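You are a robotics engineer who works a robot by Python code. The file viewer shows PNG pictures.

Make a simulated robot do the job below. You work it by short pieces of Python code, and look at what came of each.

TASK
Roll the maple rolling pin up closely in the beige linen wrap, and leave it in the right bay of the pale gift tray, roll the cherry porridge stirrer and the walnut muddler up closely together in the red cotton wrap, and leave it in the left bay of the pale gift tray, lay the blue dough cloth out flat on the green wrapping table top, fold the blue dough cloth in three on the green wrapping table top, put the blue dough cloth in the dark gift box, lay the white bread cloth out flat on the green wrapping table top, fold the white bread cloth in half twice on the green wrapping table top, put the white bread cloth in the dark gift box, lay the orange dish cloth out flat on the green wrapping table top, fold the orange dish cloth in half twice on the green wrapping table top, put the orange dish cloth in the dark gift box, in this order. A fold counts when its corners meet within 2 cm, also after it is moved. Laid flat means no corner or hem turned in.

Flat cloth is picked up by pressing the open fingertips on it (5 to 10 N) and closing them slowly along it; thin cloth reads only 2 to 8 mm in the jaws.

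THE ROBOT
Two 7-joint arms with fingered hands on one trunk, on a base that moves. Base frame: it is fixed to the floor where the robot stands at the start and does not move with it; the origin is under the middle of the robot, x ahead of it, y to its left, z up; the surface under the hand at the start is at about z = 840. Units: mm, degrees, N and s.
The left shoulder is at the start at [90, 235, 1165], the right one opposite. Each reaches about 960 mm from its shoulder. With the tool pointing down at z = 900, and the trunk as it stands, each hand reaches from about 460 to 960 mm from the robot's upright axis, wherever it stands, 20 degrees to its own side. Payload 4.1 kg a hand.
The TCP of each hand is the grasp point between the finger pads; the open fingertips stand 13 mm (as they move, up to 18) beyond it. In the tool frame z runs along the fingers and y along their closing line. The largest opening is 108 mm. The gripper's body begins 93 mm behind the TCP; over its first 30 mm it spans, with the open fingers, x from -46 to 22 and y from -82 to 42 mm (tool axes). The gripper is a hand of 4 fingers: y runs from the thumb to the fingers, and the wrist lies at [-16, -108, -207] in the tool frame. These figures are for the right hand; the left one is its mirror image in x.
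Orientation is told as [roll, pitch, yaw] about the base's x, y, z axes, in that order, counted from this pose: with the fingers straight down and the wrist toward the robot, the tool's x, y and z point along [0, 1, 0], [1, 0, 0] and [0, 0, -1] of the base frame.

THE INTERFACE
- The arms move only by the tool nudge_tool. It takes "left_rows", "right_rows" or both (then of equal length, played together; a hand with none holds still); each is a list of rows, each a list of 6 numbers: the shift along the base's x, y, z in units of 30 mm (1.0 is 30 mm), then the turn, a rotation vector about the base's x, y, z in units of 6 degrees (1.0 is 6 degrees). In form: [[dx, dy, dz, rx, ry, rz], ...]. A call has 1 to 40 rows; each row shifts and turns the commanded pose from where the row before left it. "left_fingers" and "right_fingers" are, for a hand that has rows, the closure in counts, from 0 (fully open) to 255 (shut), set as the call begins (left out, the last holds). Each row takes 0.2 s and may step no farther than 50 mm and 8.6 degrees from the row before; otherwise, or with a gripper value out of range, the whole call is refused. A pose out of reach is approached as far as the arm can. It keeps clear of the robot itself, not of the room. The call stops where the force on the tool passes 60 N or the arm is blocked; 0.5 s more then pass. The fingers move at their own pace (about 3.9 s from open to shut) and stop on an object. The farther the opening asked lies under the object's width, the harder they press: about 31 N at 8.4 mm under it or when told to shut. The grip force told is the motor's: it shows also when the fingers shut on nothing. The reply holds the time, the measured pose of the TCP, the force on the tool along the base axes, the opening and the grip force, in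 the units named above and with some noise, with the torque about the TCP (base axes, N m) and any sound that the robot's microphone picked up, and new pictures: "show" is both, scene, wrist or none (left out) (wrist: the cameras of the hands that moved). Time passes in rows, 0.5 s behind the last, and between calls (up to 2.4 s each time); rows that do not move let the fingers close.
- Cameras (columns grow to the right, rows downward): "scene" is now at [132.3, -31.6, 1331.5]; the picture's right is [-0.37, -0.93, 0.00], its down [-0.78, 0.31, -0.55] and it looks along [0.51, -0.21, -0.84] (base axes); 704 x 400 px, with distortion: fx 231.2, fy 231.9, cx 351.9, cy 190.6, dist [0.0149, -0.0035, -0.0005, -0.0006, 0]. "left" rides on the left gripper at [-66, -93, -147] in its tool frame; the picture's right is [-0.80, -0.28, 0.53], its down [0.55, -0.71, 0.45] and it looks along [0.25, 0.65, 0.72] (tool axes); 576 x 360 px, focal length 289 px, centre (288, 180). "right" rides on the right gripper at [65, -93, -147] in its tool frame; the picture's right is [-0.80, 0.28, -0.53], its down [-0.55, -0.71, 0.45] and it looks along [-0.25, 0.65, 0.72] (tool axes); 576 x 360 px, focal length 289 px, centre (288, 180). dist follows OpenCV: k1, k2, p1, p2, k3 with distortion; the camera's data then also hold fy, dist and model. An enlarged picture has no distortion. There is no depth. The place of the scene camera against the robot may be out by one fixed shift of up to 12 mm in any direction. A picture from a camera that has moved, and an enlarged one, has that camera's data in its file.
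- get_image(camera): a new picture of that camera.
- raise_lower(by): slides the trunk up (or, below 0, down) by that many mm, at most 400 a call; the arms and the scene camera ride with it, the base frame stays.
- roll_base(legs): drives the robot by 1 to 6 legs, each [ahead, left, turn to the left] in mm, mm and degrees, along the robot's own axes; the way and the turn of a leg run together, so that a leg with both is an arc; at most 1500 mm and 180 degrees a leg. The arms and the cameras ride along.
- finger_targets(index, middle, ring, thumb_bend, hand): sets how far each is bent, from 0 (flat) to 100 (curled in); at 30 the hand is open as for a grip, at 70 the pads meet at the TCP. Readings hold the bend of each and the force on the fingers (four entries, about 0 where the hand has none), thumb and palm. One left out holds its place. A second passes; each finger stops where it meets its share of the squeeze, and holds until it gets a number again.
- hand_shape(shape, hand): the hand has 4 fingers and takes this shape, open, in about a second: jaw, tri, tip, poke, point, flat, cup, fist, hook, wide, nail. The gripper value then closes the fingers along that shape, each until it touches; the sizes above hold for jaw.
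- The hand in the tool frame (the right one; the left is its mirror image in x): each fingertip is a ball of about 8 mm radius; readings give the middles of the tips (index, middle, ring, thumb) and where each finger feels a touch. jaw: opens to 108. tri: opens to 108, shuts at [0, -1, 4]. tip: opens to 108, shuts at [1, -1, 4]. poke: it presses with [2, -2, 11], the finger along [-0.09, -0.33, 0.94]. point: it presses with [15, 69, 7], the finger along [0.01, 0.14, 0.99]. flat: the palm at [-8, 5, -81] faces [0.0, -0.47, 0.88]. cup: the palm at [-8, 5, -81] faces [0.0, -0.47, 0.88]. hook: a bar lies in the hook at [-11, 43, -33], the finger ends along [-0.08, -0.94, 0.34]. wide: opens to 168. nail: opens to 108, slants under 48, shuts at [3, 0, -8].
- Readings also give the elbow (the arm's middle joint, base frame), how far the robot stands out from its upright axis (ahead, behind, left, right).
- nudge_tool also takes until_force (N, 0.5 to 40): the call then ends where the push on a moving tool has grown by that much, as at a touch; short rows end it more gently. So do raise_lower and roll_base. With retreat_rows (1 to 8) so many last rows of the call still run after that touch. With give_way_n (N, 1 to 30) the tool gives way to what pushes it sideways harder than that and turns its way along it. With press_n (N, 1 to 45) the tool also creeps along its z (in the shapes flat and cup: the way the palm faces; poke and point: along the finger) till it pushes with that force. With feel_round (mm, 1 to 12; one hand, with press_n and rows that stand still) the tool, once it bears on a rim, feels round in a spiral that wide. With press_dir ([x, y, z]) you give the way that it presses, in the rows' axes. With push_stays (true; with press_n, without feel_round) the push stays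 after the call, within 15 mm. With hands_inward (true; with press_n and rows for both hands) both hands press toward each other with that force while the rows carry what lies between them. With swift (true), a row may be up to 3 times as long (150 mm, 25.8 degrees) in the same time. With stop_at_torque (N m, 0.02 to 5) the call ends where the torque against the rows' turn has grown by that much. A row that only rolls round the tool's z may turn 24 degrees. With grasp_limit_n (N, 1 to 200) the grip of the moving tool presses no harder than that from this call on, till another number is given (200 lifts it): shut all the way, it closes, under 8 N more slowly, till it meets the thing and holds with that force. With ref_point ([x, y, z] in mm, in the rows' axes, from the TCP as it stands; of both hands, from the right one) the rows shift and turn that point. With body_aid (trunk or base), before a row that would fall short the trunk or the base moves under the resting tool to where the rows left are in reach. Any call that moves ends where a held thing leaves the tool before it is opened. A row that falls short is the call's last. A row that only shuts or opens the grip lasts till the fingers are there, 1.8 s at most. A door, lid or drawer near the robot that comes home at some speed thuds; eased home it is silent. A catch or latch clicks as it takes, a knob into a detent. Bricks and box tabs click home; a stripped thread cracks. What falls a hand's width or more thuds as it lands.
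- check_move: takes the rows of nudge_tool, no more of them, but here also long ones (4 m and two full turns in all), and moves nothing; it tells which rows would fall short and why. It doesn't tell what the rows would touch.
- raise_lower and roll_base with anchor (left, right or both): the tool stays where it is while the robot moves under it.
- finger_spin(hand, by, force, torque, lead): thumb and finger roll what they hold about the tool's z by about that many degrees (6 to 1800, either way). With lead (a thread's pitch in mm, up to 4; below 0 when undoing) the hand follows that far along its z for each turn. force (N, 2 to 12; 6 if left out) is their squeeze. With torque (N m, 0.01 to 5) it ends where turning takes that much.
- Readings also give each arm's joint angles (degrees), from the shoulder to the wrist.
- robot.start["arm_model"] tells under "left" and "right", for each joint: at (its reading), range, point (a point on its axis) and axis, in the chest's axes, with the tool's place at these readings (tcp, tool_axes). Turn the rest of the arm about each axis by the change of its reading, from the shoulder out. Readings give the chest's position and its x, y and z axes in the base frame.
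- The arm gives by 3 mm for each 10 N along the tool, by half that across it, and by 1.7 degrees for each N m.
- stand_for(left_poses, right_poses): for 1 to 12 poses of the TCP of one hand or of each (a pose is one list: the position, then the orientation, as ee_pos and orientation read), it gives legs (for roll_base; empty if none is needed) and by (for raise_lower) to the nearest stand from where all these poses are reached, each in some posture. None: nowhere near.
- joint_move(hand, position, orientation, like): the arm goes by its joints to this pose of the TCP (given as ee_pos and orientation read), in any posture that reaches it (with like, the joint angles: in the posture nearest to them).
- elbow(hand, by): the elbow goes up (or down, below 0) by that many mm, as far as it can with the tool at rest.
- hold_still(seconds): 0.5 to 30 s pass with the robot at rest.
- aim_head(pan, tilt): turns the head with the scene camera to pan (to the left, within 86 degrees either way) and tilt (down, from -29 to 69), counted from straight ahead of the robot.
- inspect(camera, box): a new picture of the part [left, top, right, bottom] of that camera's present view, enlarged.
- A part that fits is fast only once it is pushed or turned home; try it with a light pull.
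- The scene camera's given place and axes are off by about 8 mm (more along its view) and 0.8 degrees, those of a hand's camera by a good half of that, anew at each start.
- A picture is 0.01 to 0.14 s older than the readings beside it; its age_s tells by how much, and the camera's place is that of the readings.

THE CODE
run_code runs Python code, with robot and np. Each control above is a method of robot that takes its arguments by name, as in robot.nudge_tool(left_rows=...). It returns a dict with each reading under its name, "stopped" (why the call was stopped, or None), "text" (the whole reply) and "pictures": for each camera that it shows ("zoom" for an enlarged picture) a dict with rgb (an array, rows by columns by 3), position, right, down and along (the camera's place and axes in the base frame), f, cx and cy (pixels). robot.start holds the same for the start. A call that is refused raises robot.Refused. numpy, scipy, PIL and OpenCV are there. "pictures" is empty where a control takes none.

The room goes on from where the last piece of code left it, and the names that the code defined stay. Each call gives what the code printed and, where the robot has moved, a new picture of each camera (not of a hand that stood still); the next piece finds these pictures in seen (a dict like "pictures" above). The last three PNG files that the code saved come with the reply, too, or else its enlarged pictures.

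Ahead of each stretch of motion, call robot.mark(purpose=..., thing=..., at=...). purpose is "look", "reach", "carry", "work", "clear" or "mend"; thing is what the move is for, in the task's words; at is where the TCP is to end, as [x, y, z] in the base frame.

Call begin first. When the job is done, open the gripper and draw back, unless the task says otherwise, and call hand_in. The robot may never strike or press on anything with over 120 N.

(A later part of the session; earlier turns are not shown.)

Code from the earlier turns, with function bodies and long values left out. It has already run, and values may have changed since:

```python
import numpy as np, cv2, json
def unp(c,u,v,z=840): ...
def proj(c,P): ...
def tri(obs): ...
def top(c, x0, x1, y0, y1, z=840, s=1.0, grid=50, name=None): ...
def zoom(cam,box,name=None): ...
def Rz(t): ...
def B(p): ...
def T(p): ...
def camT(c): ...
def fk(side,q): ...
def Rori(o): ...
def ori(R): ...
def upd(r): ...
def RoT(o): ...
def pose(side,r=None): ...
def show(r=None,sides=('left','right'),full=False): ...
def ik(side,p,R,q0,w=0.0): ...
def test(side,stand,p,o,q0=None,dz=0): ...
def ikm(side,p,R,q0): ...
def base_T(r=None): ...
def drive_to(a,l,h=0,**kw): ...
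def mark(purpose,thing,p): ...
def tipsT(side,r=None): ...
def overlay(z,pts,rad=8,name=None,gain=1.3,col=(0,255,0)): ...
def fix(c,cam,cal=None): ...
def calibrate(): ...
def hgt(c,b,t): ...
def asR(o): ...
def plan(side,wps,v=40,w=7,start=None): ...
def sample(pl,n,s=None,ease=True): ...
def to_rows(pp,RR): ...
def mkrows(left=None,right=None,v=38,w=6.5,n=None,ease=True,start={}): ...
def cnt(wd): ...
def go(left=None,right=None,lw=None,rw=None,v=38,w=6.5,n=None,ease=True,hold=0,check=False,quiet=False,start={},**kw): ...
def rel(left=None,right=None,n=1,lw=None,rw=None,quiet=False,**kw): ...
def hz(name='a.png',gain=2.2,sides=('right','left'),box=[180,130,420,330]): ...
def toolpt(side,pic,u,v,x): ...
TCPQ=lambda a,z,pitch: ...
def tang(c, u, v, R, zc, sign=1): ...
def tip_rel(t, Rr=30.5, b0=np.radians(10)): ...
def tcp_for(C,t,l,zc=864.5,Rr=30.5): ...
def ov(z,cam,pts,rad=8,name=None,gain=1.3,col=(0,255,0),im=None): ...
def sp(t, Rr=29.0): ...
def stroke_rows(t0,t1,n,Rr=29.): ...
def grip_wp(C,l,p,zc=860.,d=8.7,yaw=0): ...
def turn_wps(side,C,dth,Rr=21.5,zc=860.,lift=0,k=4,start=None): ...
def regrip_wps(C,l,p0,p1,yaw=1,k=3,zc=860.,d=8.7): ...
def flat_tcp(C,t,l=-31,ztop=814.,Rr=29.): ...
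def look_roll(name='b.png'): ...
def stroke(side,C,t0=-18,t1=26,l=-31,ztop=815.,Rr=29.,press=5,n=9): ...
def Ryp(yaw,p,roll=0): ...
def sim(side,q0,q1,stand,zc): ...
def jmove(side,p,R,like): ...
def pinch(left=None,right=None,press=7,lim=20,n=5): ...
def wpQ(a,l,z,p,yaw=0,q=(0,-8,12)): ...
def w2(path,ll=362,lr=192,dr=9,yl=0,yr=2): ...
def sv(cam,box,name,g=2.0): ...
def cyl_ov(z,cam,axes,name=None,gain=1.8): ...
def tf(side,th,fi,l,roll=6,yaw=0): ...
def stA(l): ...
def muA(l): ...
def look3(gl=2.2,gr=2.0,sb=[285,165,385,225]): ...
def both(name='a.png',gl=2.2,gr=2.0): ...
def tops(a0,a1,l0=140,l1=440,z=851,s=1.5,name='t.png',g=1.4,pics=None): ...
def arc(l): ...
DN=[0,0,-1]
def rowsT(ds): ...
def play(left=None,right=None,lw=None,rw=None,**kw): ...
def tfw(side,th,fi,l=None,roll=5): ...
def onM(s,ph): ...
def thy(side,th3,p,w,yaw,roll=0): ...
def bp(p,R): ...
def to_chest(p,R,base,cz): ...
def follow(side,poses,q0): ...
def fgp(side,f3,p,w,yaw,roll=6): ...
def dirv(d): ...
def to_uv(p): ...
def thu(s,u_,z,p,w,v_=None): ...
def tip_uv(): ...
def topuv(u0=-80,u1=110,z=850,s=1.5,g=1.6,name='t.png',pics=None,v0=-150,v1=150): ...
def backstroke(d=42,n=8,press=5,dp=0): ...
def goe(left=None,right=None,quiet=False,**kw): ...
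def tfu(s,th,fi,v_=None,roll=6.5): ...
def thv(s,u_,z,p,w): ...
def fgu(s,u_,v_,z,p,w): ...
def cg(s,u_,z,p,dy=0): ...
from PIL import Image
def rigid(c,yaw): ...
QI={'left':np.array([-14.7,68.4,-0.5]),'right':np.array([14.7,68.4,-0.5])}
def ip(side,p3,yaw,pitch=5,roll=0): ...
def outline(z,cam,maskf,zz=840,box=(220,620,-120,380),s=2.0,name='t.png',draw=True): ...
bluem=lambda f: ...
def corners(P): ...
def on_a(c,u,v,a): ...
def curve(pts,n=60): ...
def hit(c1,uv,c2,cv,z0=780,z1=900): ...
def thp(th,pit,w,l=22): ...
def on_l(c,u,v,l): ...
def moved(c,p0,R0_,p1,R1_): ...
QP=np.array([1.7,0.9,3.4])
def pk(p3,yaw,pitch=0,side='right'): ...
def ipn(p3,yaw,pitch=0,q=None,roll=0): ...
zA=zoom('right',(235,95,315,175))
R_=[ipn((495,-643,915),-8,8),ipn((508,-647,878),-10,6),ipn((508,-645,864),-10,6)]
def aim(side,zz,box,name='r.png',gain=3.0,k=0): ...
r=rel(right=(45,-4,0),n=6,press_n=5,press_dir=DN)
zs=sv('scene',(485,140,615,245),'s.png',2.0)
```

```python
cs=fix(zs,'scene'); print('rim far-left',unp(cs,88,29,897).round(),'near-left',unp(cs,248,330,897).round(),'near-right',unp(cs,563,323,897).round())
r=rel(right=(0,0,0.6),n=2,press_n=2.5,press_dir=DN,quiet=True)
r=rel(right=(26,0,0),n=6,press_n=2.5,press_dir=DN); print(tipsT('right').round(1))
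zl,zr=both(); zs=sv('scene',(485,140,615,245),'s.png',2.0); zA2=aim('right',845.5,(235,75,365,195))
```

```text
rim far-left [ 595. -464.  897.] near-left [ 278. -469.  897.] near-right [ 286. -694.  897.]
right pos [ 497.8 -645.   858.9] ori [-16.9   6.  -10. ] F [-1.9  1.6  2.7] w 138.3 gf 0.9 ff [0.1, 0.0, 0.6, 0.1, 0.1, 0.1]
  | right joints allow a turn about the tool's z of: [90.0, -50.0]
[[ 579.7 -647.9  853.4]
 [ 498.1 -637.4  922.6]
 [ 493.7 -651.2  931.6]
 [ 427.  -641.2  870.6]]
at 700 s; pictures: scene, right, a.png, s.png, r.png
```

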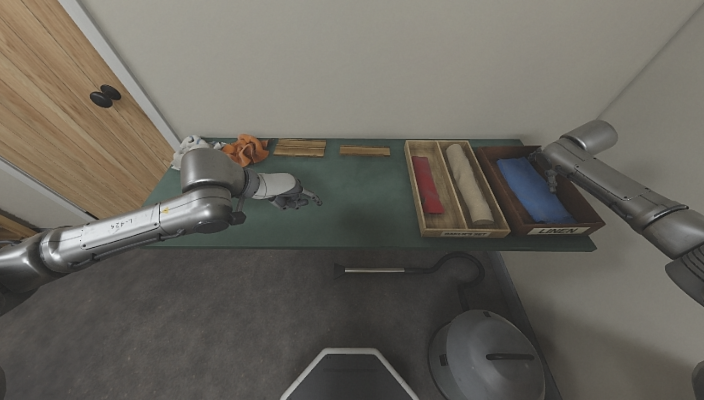

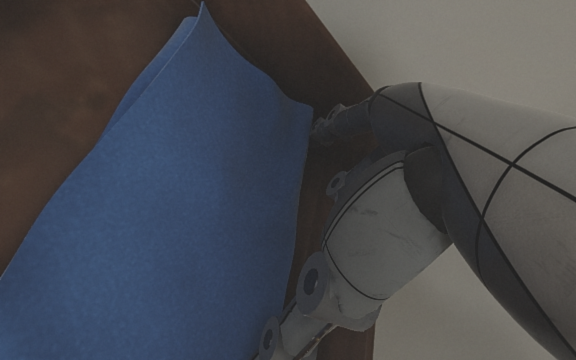

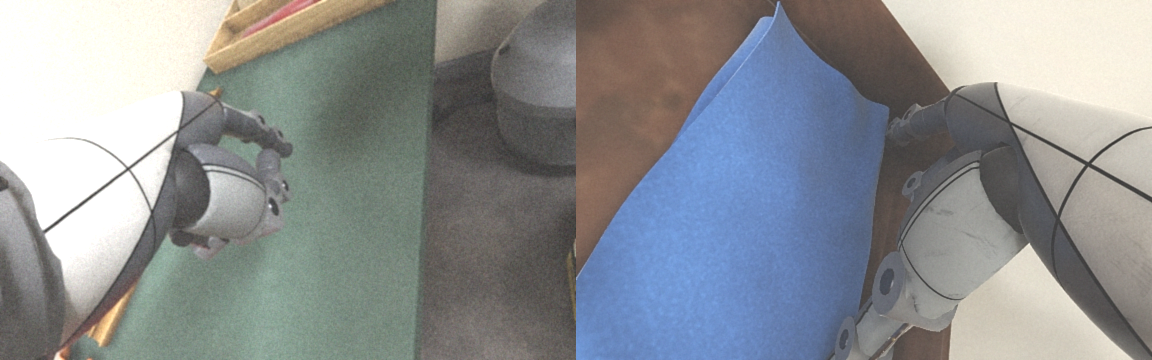

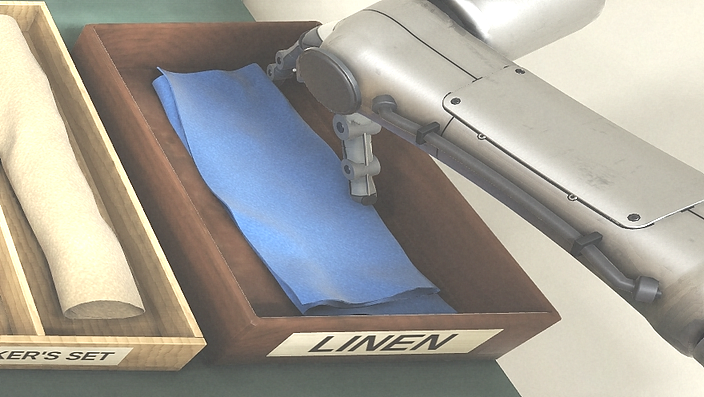

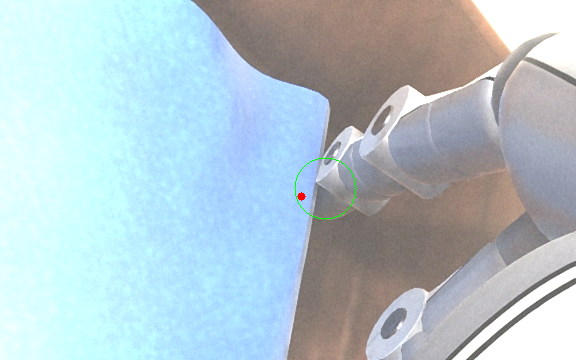

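```python
cs=fix(zs,'scene'); print('rim far-left',unp(cs,84,24,897).round(),'near-left',unp(cs,250,320,897).round(),'near-right',unp(cs,560,315,897).round())
zB=sv('scene',(488,140,552,176),'s.png',2.4); zA=sv('right',(170,0,380,150),'r.png',4.0)
cB=fix(zB,'scene'); cr=fix(zr,'right'); print('crease end',tri([(cr,311,107),(cs,258,64)]), 'top',tri([(cr,203,2),(cs,157,67)]))
```

```text
rim far-left [ 602. -463.  897.] near-left [ 286. -474.  897.] near-right [ 293. -696.  897.]
crease end (array([ 557.71482994, -607.90280624,  890.07543424]), [array([-0.3,  0.2]), array([ 0.1, -0.2])]) top (array([ 577.31734435, -535.16979979,  868.83748074]), [array([-2.,  2.]), array([ 0.4, -1.5])])
at 700 s; pictures: s.png, r.png
```

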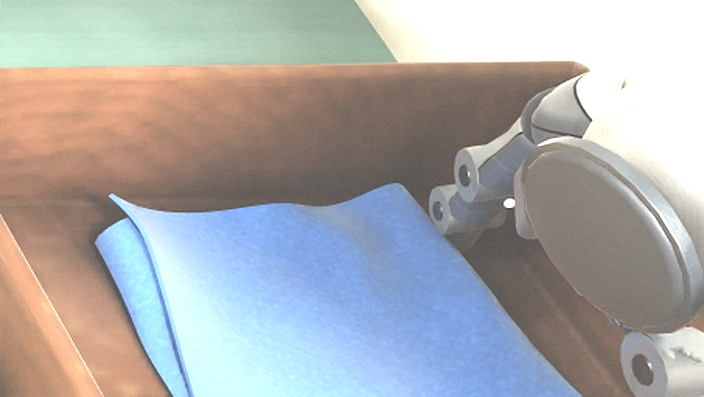

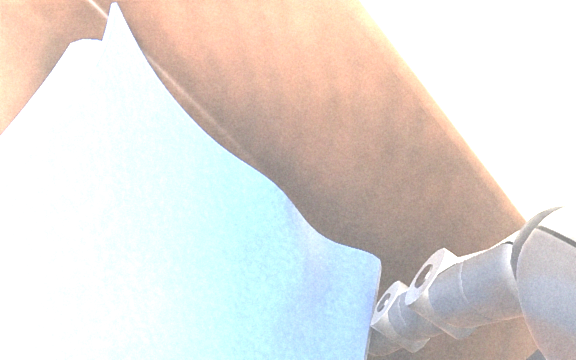

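```python
cA=fix(zA,'right'); cB=fix(zB,'scene')
print('floor line',[unp(cB,u,v,845).round() for u,v in ((10,206),(200,204),(430,200))],[unp(cA,u,v,845).round() for u,v in ((100,12),(160,68),(240,145))])
print('rim inner', [unp(cB,u,v,897).round() for u,v in ((10,70),(300,67),(570,64))])
print('crease',[ (unp(cB,398,184,zz).round(),unp(cA,372,253,zz).round()) for zz in (858,862,866)])
print('mid hem',[ (unp(cB,280,204,zz).round(),unp(cA,280,190,zz).round()) for zz in (852,858)])
```

```text
floor line [array([ 595., -520.,  845.]), array([ 597., -584.,  845.]), array([ 600., -662.,  845.])] [array([ 602., -535.,  845.]), array([ 604., -554.,  845.]), array([ 605., -583.,  845.])]
rim inner [array([ 602., -499.,  897.]), array([ 605., -593.,  897.]), array([ 608., -680.,  897.])]
crease [(array([ 594., -641.,  858.]), array([ 599., -633.,  858.])), (array([ 589., -637.,  862.]), array([ 594., -630.,  862.])), (array([ 585., -632.,  866.]), array([ 589., -627.,  866.]))]
mid hem [(array([ 590., -604.,  852.]), array([ 596., -598.,  852.])), (array([ 584., -598.,  858.]), array([ 588., -595.,  858.]))]
at 700 s; pictures: none, as the robot has not moved
```

```python
t=tipsT('right')[0]
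r=go(right=[ipn(t+[0,0,0.5],-10,6,roll=-23)],n=2,quiet=True); show(r,['right'])
r=rel(right=(15,0,0),n=5); print(tipsT('right').round(1))
zl,zr=both(); zs=sv('scene',(485,140,615,245),'s.png',2.0); zA=sv('right',(170,0,380,150),'r.png',3.0)
cs=fix(zs,'scene')
```

```text
right pos [ 500.1 -645.3  860.5] ori [-22.8   6.2 -10.1] F [-1.3  0.1  1.7] w 138.3 gf 0.0 ff [0.1, 0.1, 0.0, 0.0, 0.0, 0.0]
  | right joints allow a turn about the tool's z of: [90.0, -60.0]
right pos [ 514.9 -645.2  860.3] ori [-22.8   6.1 -10.1] F [-1.2 -2.7  2. ] w 137.8 gf 0.1 ff [0.1, 0.0, 0.1, 0.0, 0.0, 0.0]
  | right joints allow a turn about the tool's z of: [80.0, -50.0]
[[ 595.7 -649.1  853.7]
 [ 516.3 -631.3  922.9]
 [ 512.7 -643.8  934.2]
 [ 444.3 -640.9  873. ]]
at 703 s; pictures: scene, right, a.png, s.png, r.png
```

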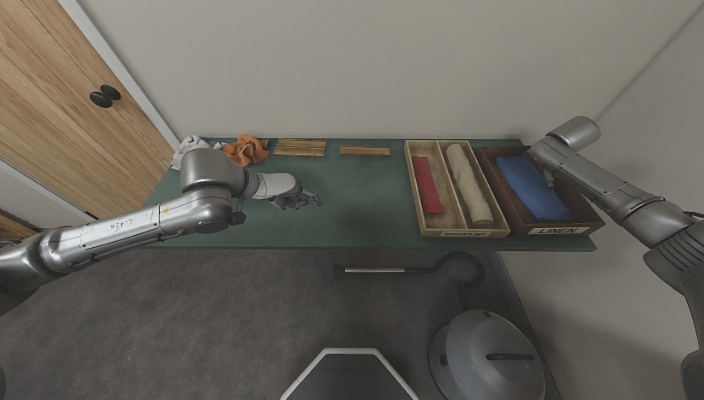

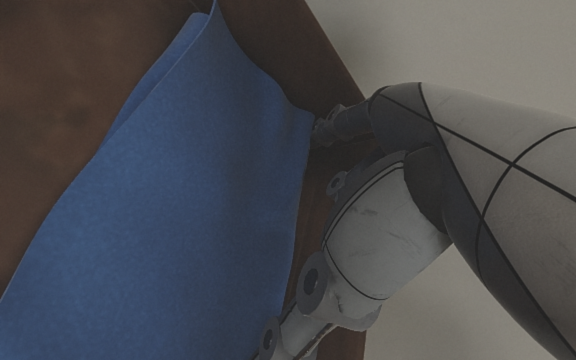

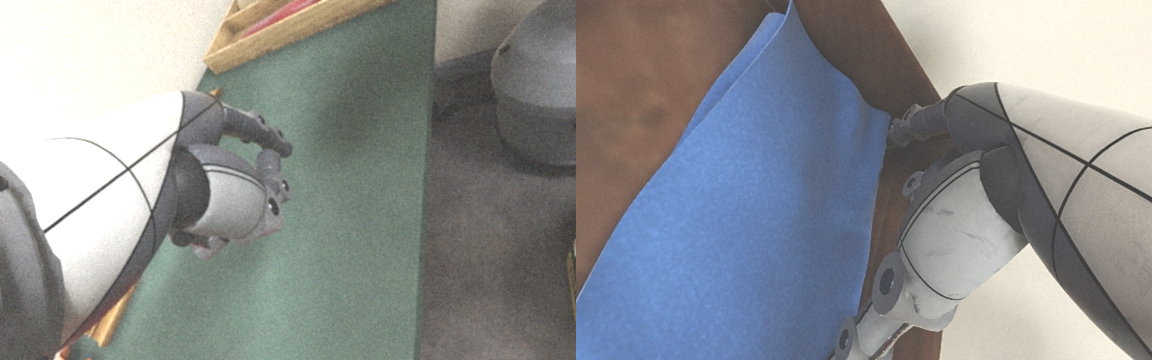

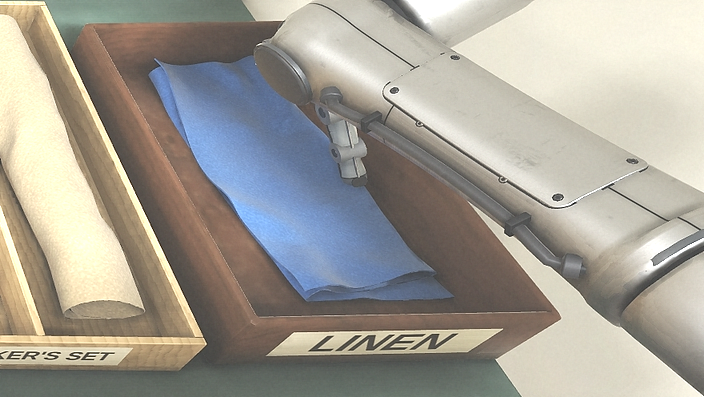

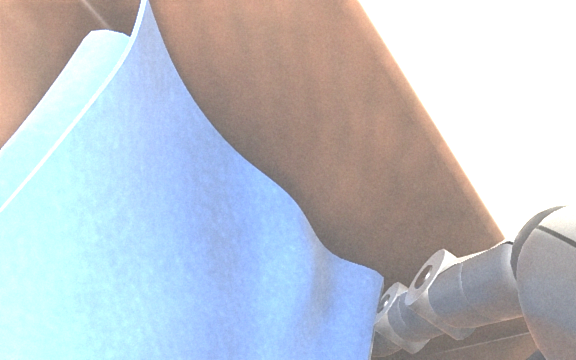

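```python
t=tipsT('right')[0]
r=goe(right=[ipn(t+[-6,0,25],-10,8,roll=-20),((470,-640,950),(-8,12,-5)),((400,-650,1030),(0,18,0))],v=[12,30,36])
zl,zr=both(); zs=sv('scene',(485,140,615,245),'s.png',2.0)
Image.fromarray(np.hstack([top(fix(zr,'right'),280,630,-700,-480,z=849,s=2.2,grid=20),top(fix(zs,'scene'),280,630,-700,-480,z=849,s=2.2,grid=20)])).save('t.png')
```

```text
right pos [ 399.6 -650.1 1030.1] ori [-0.1 18.2 -0.3] F [ 1.2  0.3 -0.2] w 138.1 gf 0.0 ff [0.0, 0.1, 0.0, 0.0, 0.0, 0.0]
  | right joints allow a turn about the tool's z of: [150.0, -60.0]
at 706 s; pictures: scene, right, a.png, s.png, t.png
```

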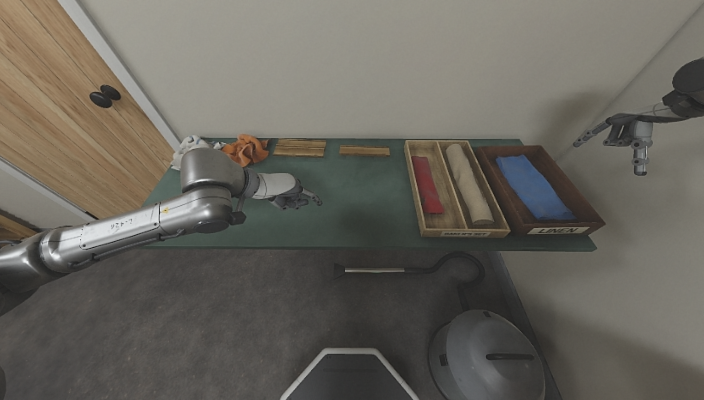

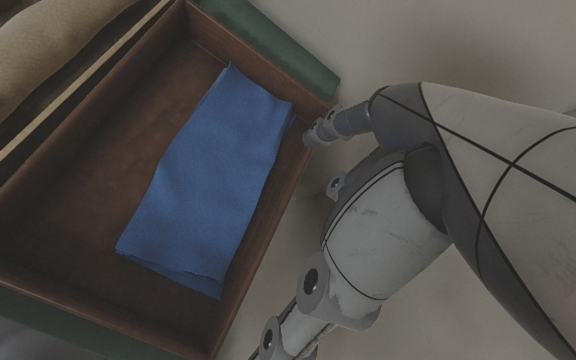

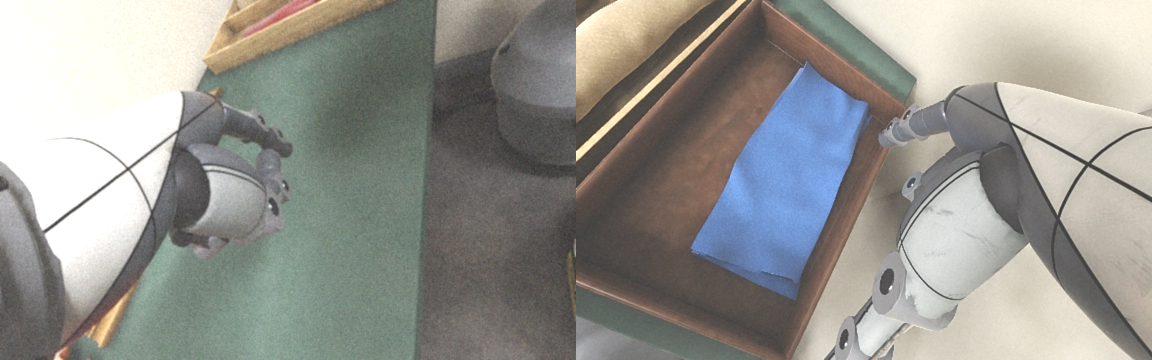

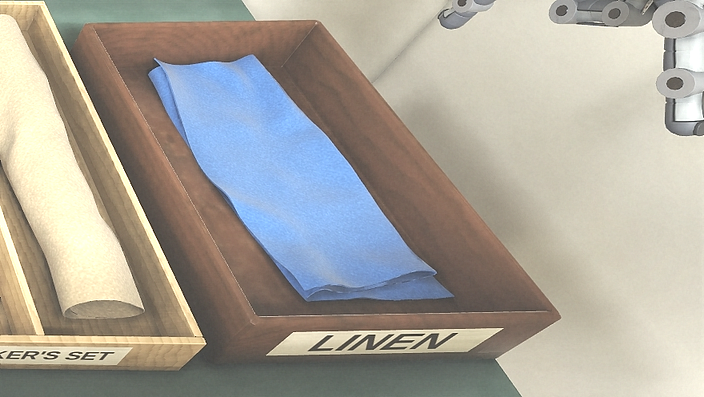

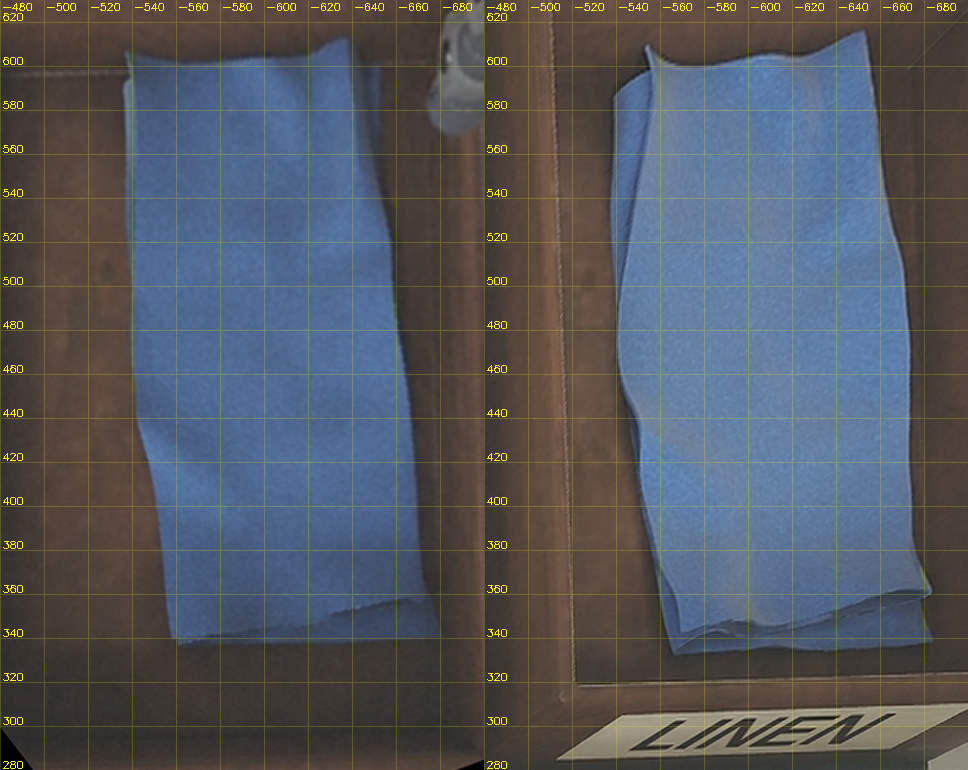

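```python
cr=fix(zr,'right'); cs=fix(zs,'scene')
zA=sv('right',(215,50,310,135),'r.png',2.8); zC=sv('right',(105,230,235,310),'l.png',3.0); zB=sv('scene',(533,200,580,226),'s.png',2.2)
for k,(a,b) in {'creaseF':((292,102),(253,54)),'topF':((232,62),(153,57)),'creaseN':((222,282),(437,273)),'NR':((220,299),(454,297)),'topN':((115,249),(306,293)),'loopN':((116,253),(307,301))}.items():
    P,e=tri([(cr,*a),(cs,*b)]); print(k,P.round(1),e)
print('FR',unp(cr,294,116,845.5),'loopF',unp(cs,148,72,848))
```

```text
creaseF [ 599.6 -635.5  866. ] [array([-0.4,  1.4]), array([-0.7, -1.9])]
topF [ 596.6 -541.9  861.8] [array([-0.1,  0.4]), array([-0.2, -0.5])]
creaseN [ 356.4 -673.3  856.3] [array([0.3, 2.2]), array([-3.6, -1.7])]
NR [ 339.8 -683.   847.7] [array([0.4, 2.3]), array([-3.9, -1.7])]
topN [ 337.3 -561.6  856. ] [array([-0. ,  2.8]), array([-3.4, -2.5])]
loopN [ 334.  -564.2  850. ] [array([0., 3.]), array([-3.7, -2.7])]
FR [ 599.70181606 -650.98832935  845.5       ] loopF [ 589.92597557 -541.47128507  848.        ]
at 706 s; pictures: r.png, l.png, s.png
```

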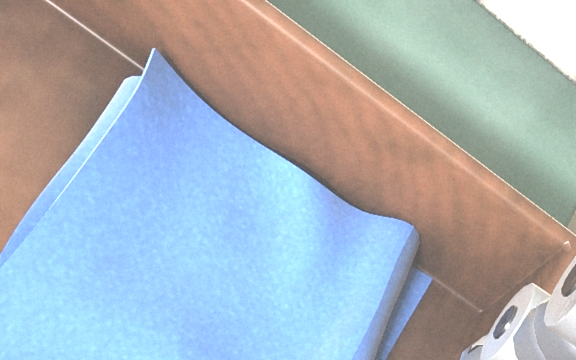

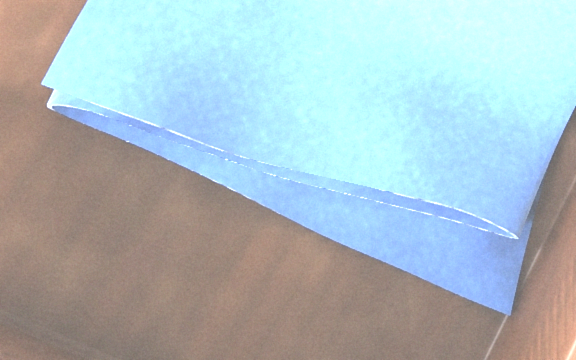

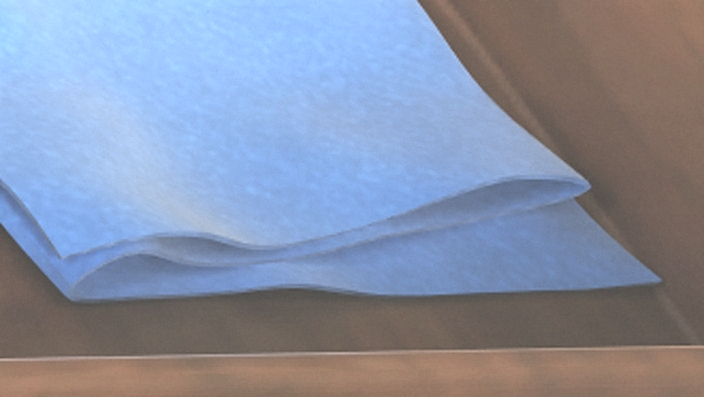

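```python
r=upd(robot.hand_shape(shape='wide',hand='right')); print(r['right_fingertips'],r['right_grip_width'])
def gow(wps,side='right',counts=None,**kw):
    rows=mkrows(**{side:wps},v=kw.pop('v',30),w=kw.pop('w',6.5),n=kw.pop('n',None))
    a={side+'_rows':rows[side]}
    if counts is not None: a[side+'_fingers']=int(counts)
    r=upd(robot.nudge_tool(**a,**kw)); show(r,[side]); return r
r=gow([((480,-640,950),(0,6,8)),((503,-630,895),(0,0,14))],counts=28)
print(r['right_fingertips'],tipsT('right').round(1))
zl,zr=both(); zs=sv('scene',(485,130,615,235),'s.png',2.0)
```

```text
[[8.7, 91.1, -19.6], [-10.0, 82.9, -13.8], [-28.0, 83.1, -17.5], [-10.3, -89.0, -15.8]] 165.6
right pos [ 502.7 -630.3  894.1] ori [-0.1  0.1 14.1] F [-1.3 -0.7  0. ] w 149.5 gf 0.1 ff [0.1, 0.1, 0.1, 0.1, 0.0, 0.0]
  | right joints allow a turn about the tool's z of: [130.0, -30.0]
[[7.7, 82.0, -11.2], [-10.8, 82.9, -10.2], [-26.3, 83.1, -13.9], [-10.3, -83.0, -11.2]] [[ 580.3 -602.8  905.1]
 [ 585.7 -620.6  904.2]
 [ 589.7 -635.5  907.9]
 [ 424.7 -660.5  905.5]]
at 709 s; pictures: scene, right, a.png, s.png
```

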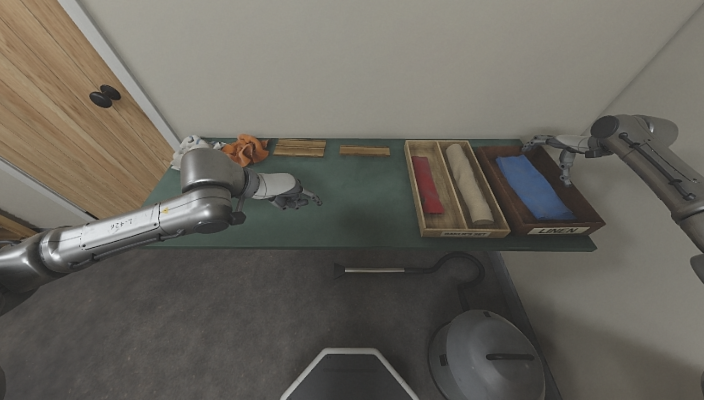

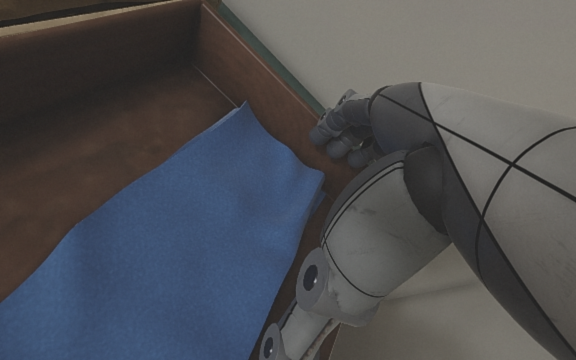

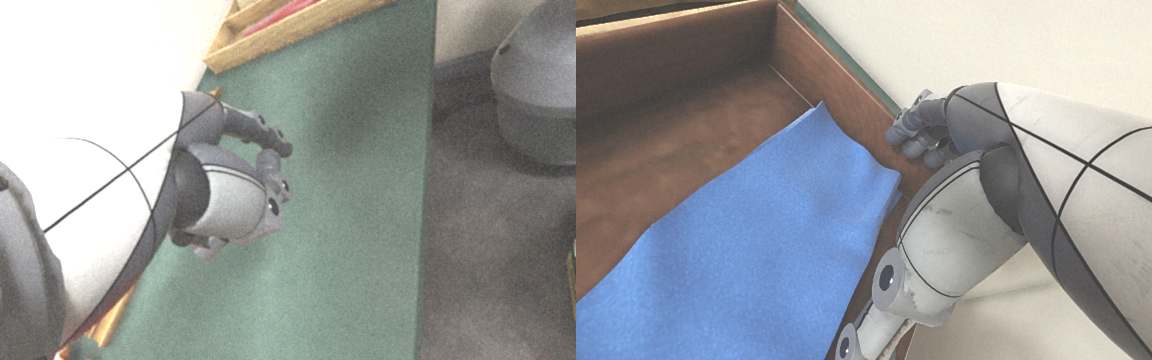

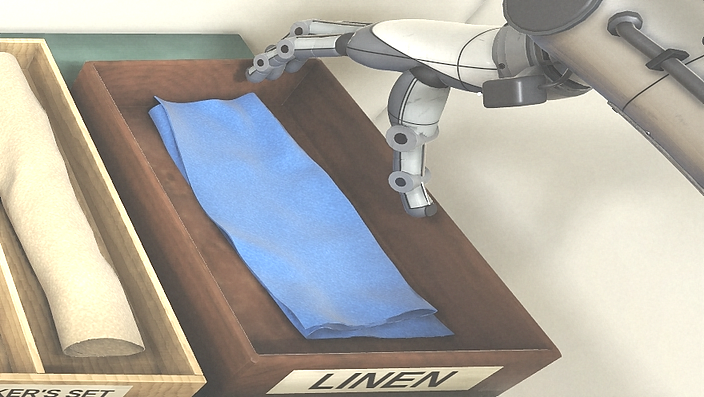

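```python
r=gow([((501,-626,860),(0,0.3,13)),((501,-626,846),(0,0.3,13))],v=[18,8],until_force=8)
r=rel(right=(0,0,0),n=5,press_n=6,press_dir=DN); t0=tipsT('right'); print(t0.round(1))
```

```text
right pos [ 501.6 -625.7  847.5] ori [ 0.   0.1 13.1] F [-1.8  0.1  2.6] w 149.5 gf 0.0 ff [0.0, 0.1, 0.0, 0.0, 0.0, 0.1]
  | right joints allow a turn about the tool's z of: [130.0, -20.0]
right pos [ 501.2 -625.6  846.1] ori [-0.1 -0.3 13. ] F [-0.6 -1.6  6.3] w 149.0 gf 0.1 ff [0.0, 0.0, 0.0, 0.1, 0.0, 0.1]
  | right joints allow a turn about the tool's z of: [130.0, -20.0]
[[ 579.4 -598.6  856.3]
 [ 584.4 -616.5  856.4]
 [ 587.8 -634.5  859.9]
 [ 424.  -652.7  857.3]]
at 713 s; pictures: scene, right
```

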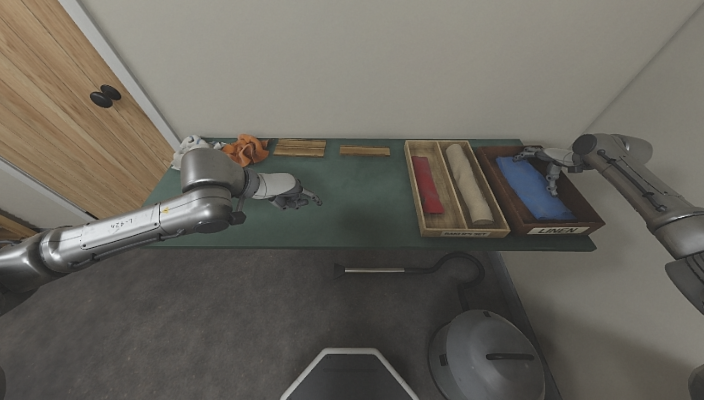

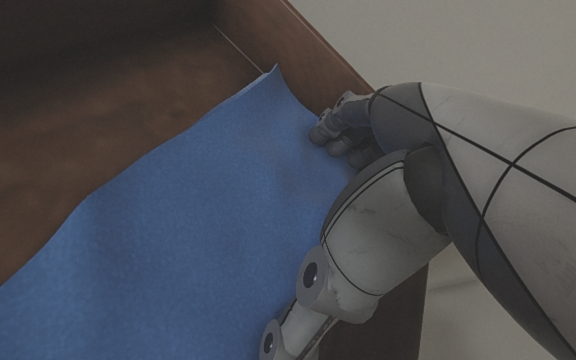

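```python
r=rel(right=(0,0,-2),n=3,press_n=13,press_dir=DN,quiet=True)
for c in (21,14,7):
    r=upd(robot.nudge_tool(right_rows=rowsT([(-2.3,-0.5,-2.0),(0,0,0)]),right_fingers=c,press_n=13,press_dir=DN))
    print(c,r['right_grip_width'],T(r['right_ft_force']).round(1),(tipsT('right')-t0).round(1)[[1,3]].tolist(),r['stopped'])
mark('clear','blue dough cloth',(400,-650,1030))
r=gow([((495,-626,880),(0,0,13)),((400,-650,1030),(0,18,0))],v=[14,36])
zl,zr=both(); zs=sv('scene',(485,140,615,245),'s.png',2.0)
Image.fromarray(np.hstack([top(fix(zr,'right'),280,630,-700,-480,z=849,s=2.2,grid=20),top(fix(zs,'scene'),280,630,-700,-480,z=849,s=2.2,grid=20)])).save('t.png')
```

```text
21 154.4 [ 0.2 -0.5 11.9] [[0.3, 0.7, 0.6], [-5.3, -2.6, -1.3]] None
14 163.8 [-1.1  0.6  9.6] [[1.0, 0.1, 0.1], [-12.3, -3.9, -1.5]] None
7 166.9 [-0.3  0.4 11.6] [[-0.0, 2.1, 0.4], [-14.5, -4.3, -1.2]] None
STOPPED: stopped in row 5 (right hand): the held thing left the tool; the commanded pose is now the measured one
right pos [ 492.2 -626.8  883. ] ori [ 0.3  1.5 11.7] F [-0.3 -0.7 -1.2] w 161.7 gf 0.1 ff [0.0, 0.0, 0.0, 0.0, 0.0, 0.0]
  | right joints allow a turn about the tool's z of: [130.0, -30.0]
  | stopped in row 5 (right hand): the held thing left the tool; the commanded pose is now the measured one
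at 718 s; pictures: scene, right, a.png, s.png, t.png
```

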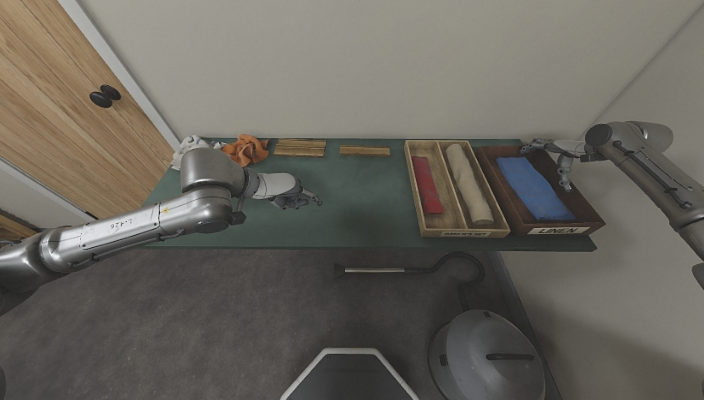

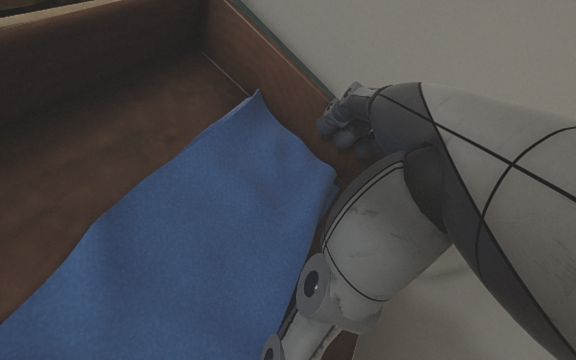

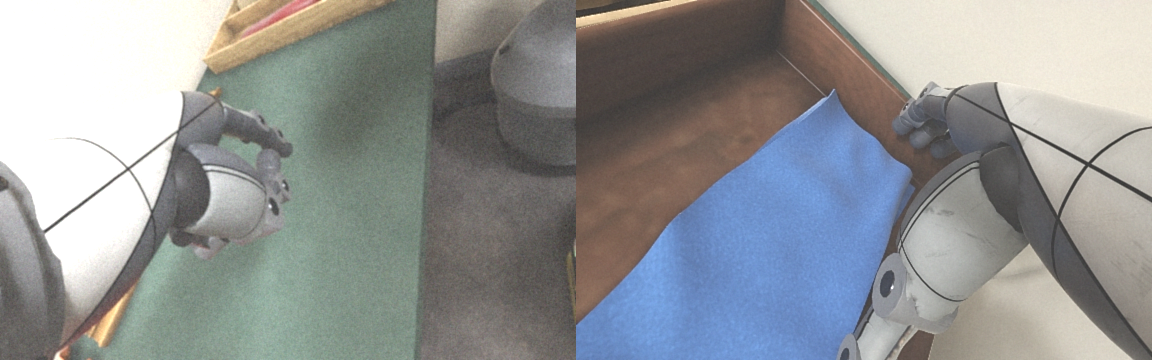

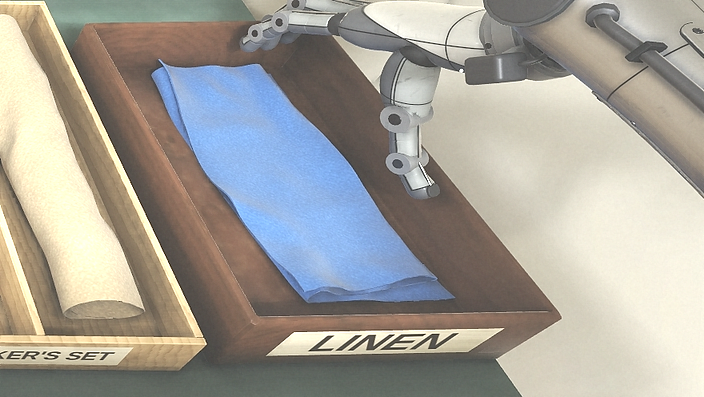

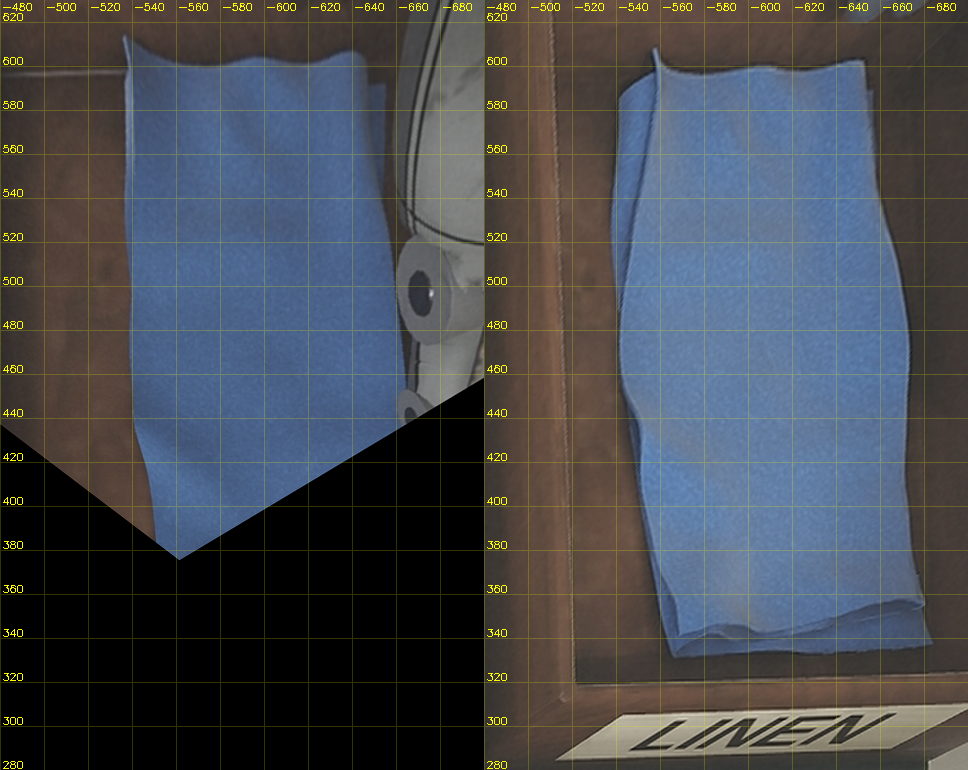

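```python
show(full=True)
print(QI,QP,DN)
```

```text
STOPPED: stopped in row 5 (right hand): the held thing left the tool; the commanded pose is now the measured one
left pos [301.6 130.8 922.8] ori [  0.3  -2.6 -54.3] F [-2.1 -1.3  0.3] w 0.0 gf 0.0 ff [0.1, 0.0, 0.1, 0.0, 0.1, 0.0]
   q [31.3, 59.7, -48.4, 136.4, 49.1, -59.4, 20.8] elbow [  55.  521. 1085.] tips [[328.7, 66.5, 925.1], [304.4, 146.2, 983.8], [315.3, 157.4, 990.5], [312.2, 98.1, 953.9]]
right pos [ 492.2 -626.8  883. ] ori [ 0.3  1.5 11.7] F [-0.3 -0.7 -1.2] w 161.7 gf 0.1 ff [0.0, 0.0, 0.0, 0.0, 0.0, 0.0]
   q [31.4, 62.9, -23.7, 69.5, 75.0, -55.3, -12.7] elbow [  59. -577. 1115.] tips [[578.5, -601.1, 897.6], [580.4, -619.2, 897.5], [586.1, -636.0, 900.7], [408.3, -655.1, 900.9]]
  | right joints allow a turn about the tool's z of: [130.0, -30.0]
  | stopped in row 5 (right hand): the held thing left the tool; the commanded pose is now the measured one
{'left': array([-14.7,  68.4,  -0.5]), 'right': array([14.7, 68.4, -0.5])} [1.7 0.9 3.4] [0, 0, -1]
at 718 s; pictures: none, as the robot has not moved
```

```python
mark('clear','blue dough cloth',(400,-650,1030))
r=goe(right=[((488,-628,925),Ryp(10,3)),((400,-650,1030),Ryp(0,18))],v=35)
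zr=sv('right',(0,0,576,360),'r.png',2.0)
```

```text
right pos [ 400.7 -650.2 1030.1] ori [ 0.1 18.   0.1] F [-0.2  0.2  0. ] w 162.0 gf 0.1 ff [0.0, 0.0, 0.1, 0.0, 0.0, 0.0]
  | right joints allow a turn about the tool's z of: [150.0, -60.0]
at 720 s; pictures: scene, right, r.png
```

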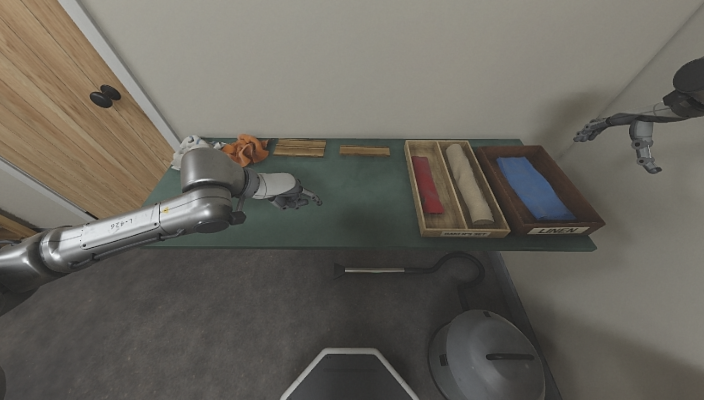

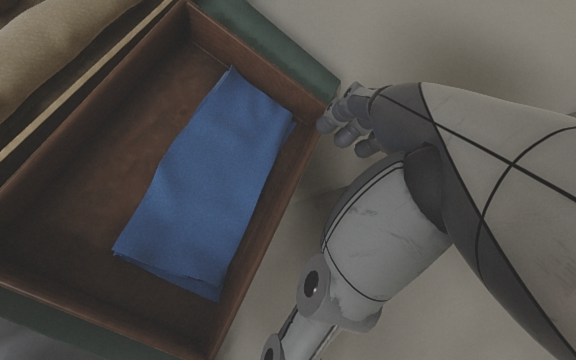

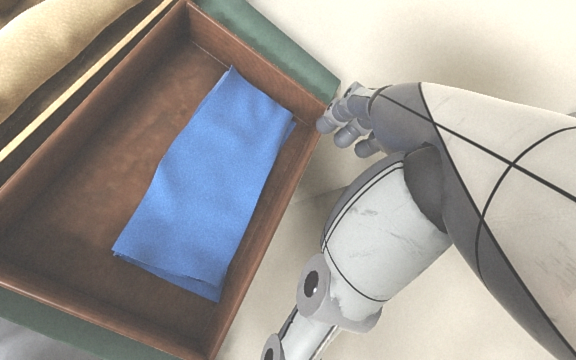

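```python
zr1=sv('right',(100,215,240,315),'r1.png',2.5)
zr2=sv('right',(195,50,325,140),'r2.png',2.5)
zs1=sv('scene',(485,145,600,230),'s1.png',2.0)
```

```text
at 720 s; pictures: r1.png, r2.png, s1.png
```

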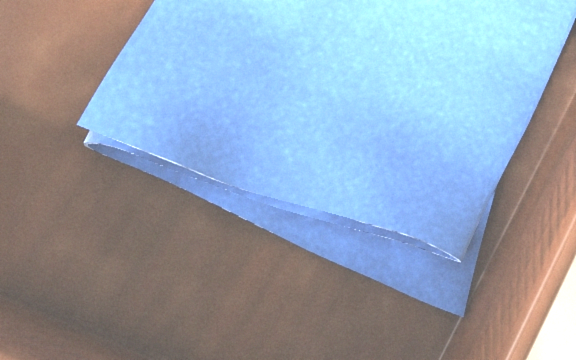

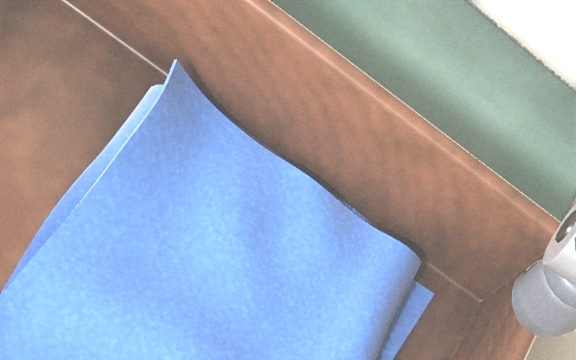

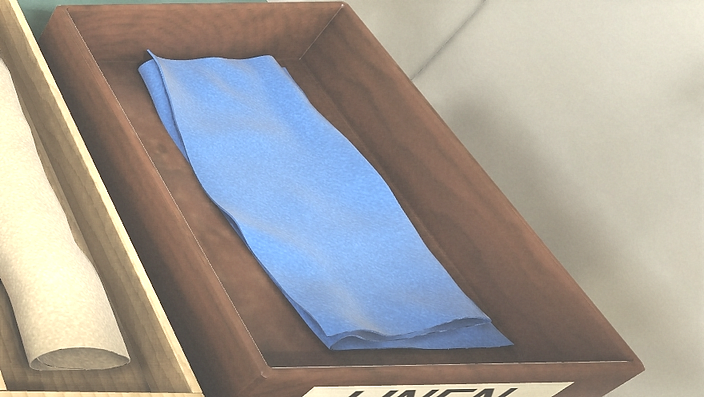

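```python
cs=fix(zs1,'scene');c1=fix(zr1,'right');c2=fix(zr2,'right')
pairs={'NRc':(c1,(461,262),(491,319)),'NRb':(c1,(464,317),(514,345)),'NLt':(c1,(78,125),(329,337)),'NLc':(c1,(86,145),(332,349)),
'FLt':(c2,(176,60),(149,50)),'FLc':(c2,(155,85),(141,65)),'FRc':(c2,(420,258),(273,56)),'FRb':(c2,(433,293),(286,68))}
Q={}
for k,(c,a,b) in pairs.items():
    P,e=tri([(c,*a),(cs,*b)]);Q[k]=P;print(k,P.round(1),e)
for a,b in (('NRc','NRb'),('NLt','NLc'),('FLt','FLc'),('FRc','FRb')): print(a,b,(Q[a]-Q[b]).round(1),np.linalg.norm(Q[a]-Q[b]).round(1))
```

```text
NRc [ 352.1 -671.8  856. ] [array([0.6, 4.4]), array([-2.4, -1.2])]
NRb [ 338.2 -683.4  847.9] [array([1., 6.]), array([-3.4, -1.5])]
NLt [ 336.8 -559.6  858.4] [array([-0.1,  9.4]), array([-3.9, -2.8])]
NLc [ 332.8 -563.9  851. ] [array([-0.1,  9.7]), array([-4.1, -2.9])]
FLt [ 590.2 -543.3  866.1] [array([-1.5,  5. ]), array([-0.6, -2. ])]
FLc [ 585.9 -541.3  854.3] [array([-1.2,  4.5]), array([-0.6, -1.8])]
FRc [ 594.1 -645.2  856.7] [array([-0.7,  2.5]), array([-0.5, -1. ])]
FRb [ 589.8 -657.2  849.3] [array([-1.3,  4.7]), array([-1., -2.])]
NRc NRb [13.9 11.7  8. ] 19.8
NLt NLc [4.  4.3 7.3] 9.4
FLt FLc [ 4.3 -2.  11.8] 12.7
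FRc FRb [ 4.3 12.   7.4] 14.7
at 720 s; pictures: none, as the robot has not moved
```

```python
for yaw in (-90,-70,-55):
    r=go(right=[(ip('right',(368,-650,930),yaw,-8)),(ip('right',(368,-654,862),yaw,-8)),(ip('right',(368,-665,857),yaw,-8))],check=True)
# box wall position from present pictures
im=top(fix(zr,'right'),280,620,-720,-460,z=845,s=2.5,grid=20)
Image.fromarray(np.clip(im*1.6,0,255).astype(np.uint8)).save('t.png')
```

```text
check 19 every row is in reach
right fingertips at the last pose, as now bent (base frame): [[103.0, -765.0, 876.0], [86.0, -759.0, 876.0], [69.0, -753.0, 880.0], [147.0, -594.0, 850.0]]
check 16 every row is in reach
right fingertips at the last pose, as now bent (base frame): [[109.0, -769.0, 876.0], [91.0, -768.0, 876.0], [73.0, -769.0, 879.0], [91.0, -592.0, 850.0]]
check 14 every row is in reach
right fingertips at the last pose, as now bent (base frame): [[114.0, -770.0, 876.0], [96.0, -774.0, 876.0], [79.0, -779.0, 879.0], [51.0, -604.0, 850.0]]
at 720 s; pictures: scene, t.png
```

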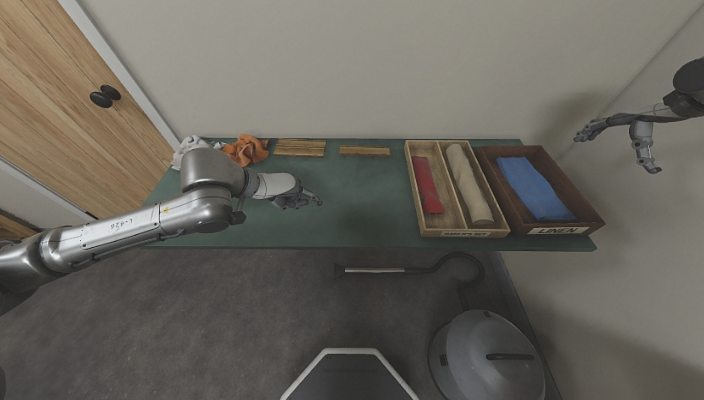

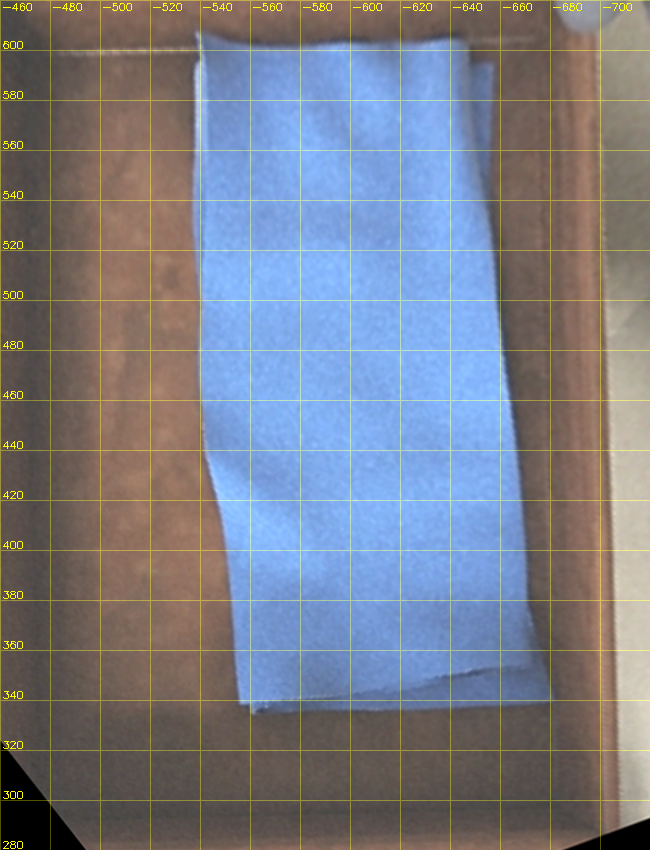

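```python
tp=ip('right',(368,-654,858),-80,-8)
mark('mend','blue dough cloth',tp[0])
upd(robot.hand_shape(shape='point',hand='right'))
r=goe(right=[ip('right',(374,-645,950),-75,-6),ip('right',(369,-653,885),-80,-8)],v=[35,25],w=7.5)
print(tipsT('right').round(1))
zr=aim('right',855,(0,0,576,360),gain=2.5)
```

```text
right pos [ 342.6 -588.7  874.7] ori [ -0.3  -8.1 -80.1] F [-2.1 -1.3  0.9] w 0.0 gf 0.1 ff [0.0, 0.0, 0.0, 0.1, 0.0, 0.0]
  | right joints allow a turn about the tool's z of: [50.0, -100.0]
[[ 368.7 -652.   883.8]
 [ 329.  -574.7  933.6]
 [ 313.  -573.2  940.4]
 [ 359.1 -617.3  909. ]]
at 725 s; pictures: scene, right, r.png
```

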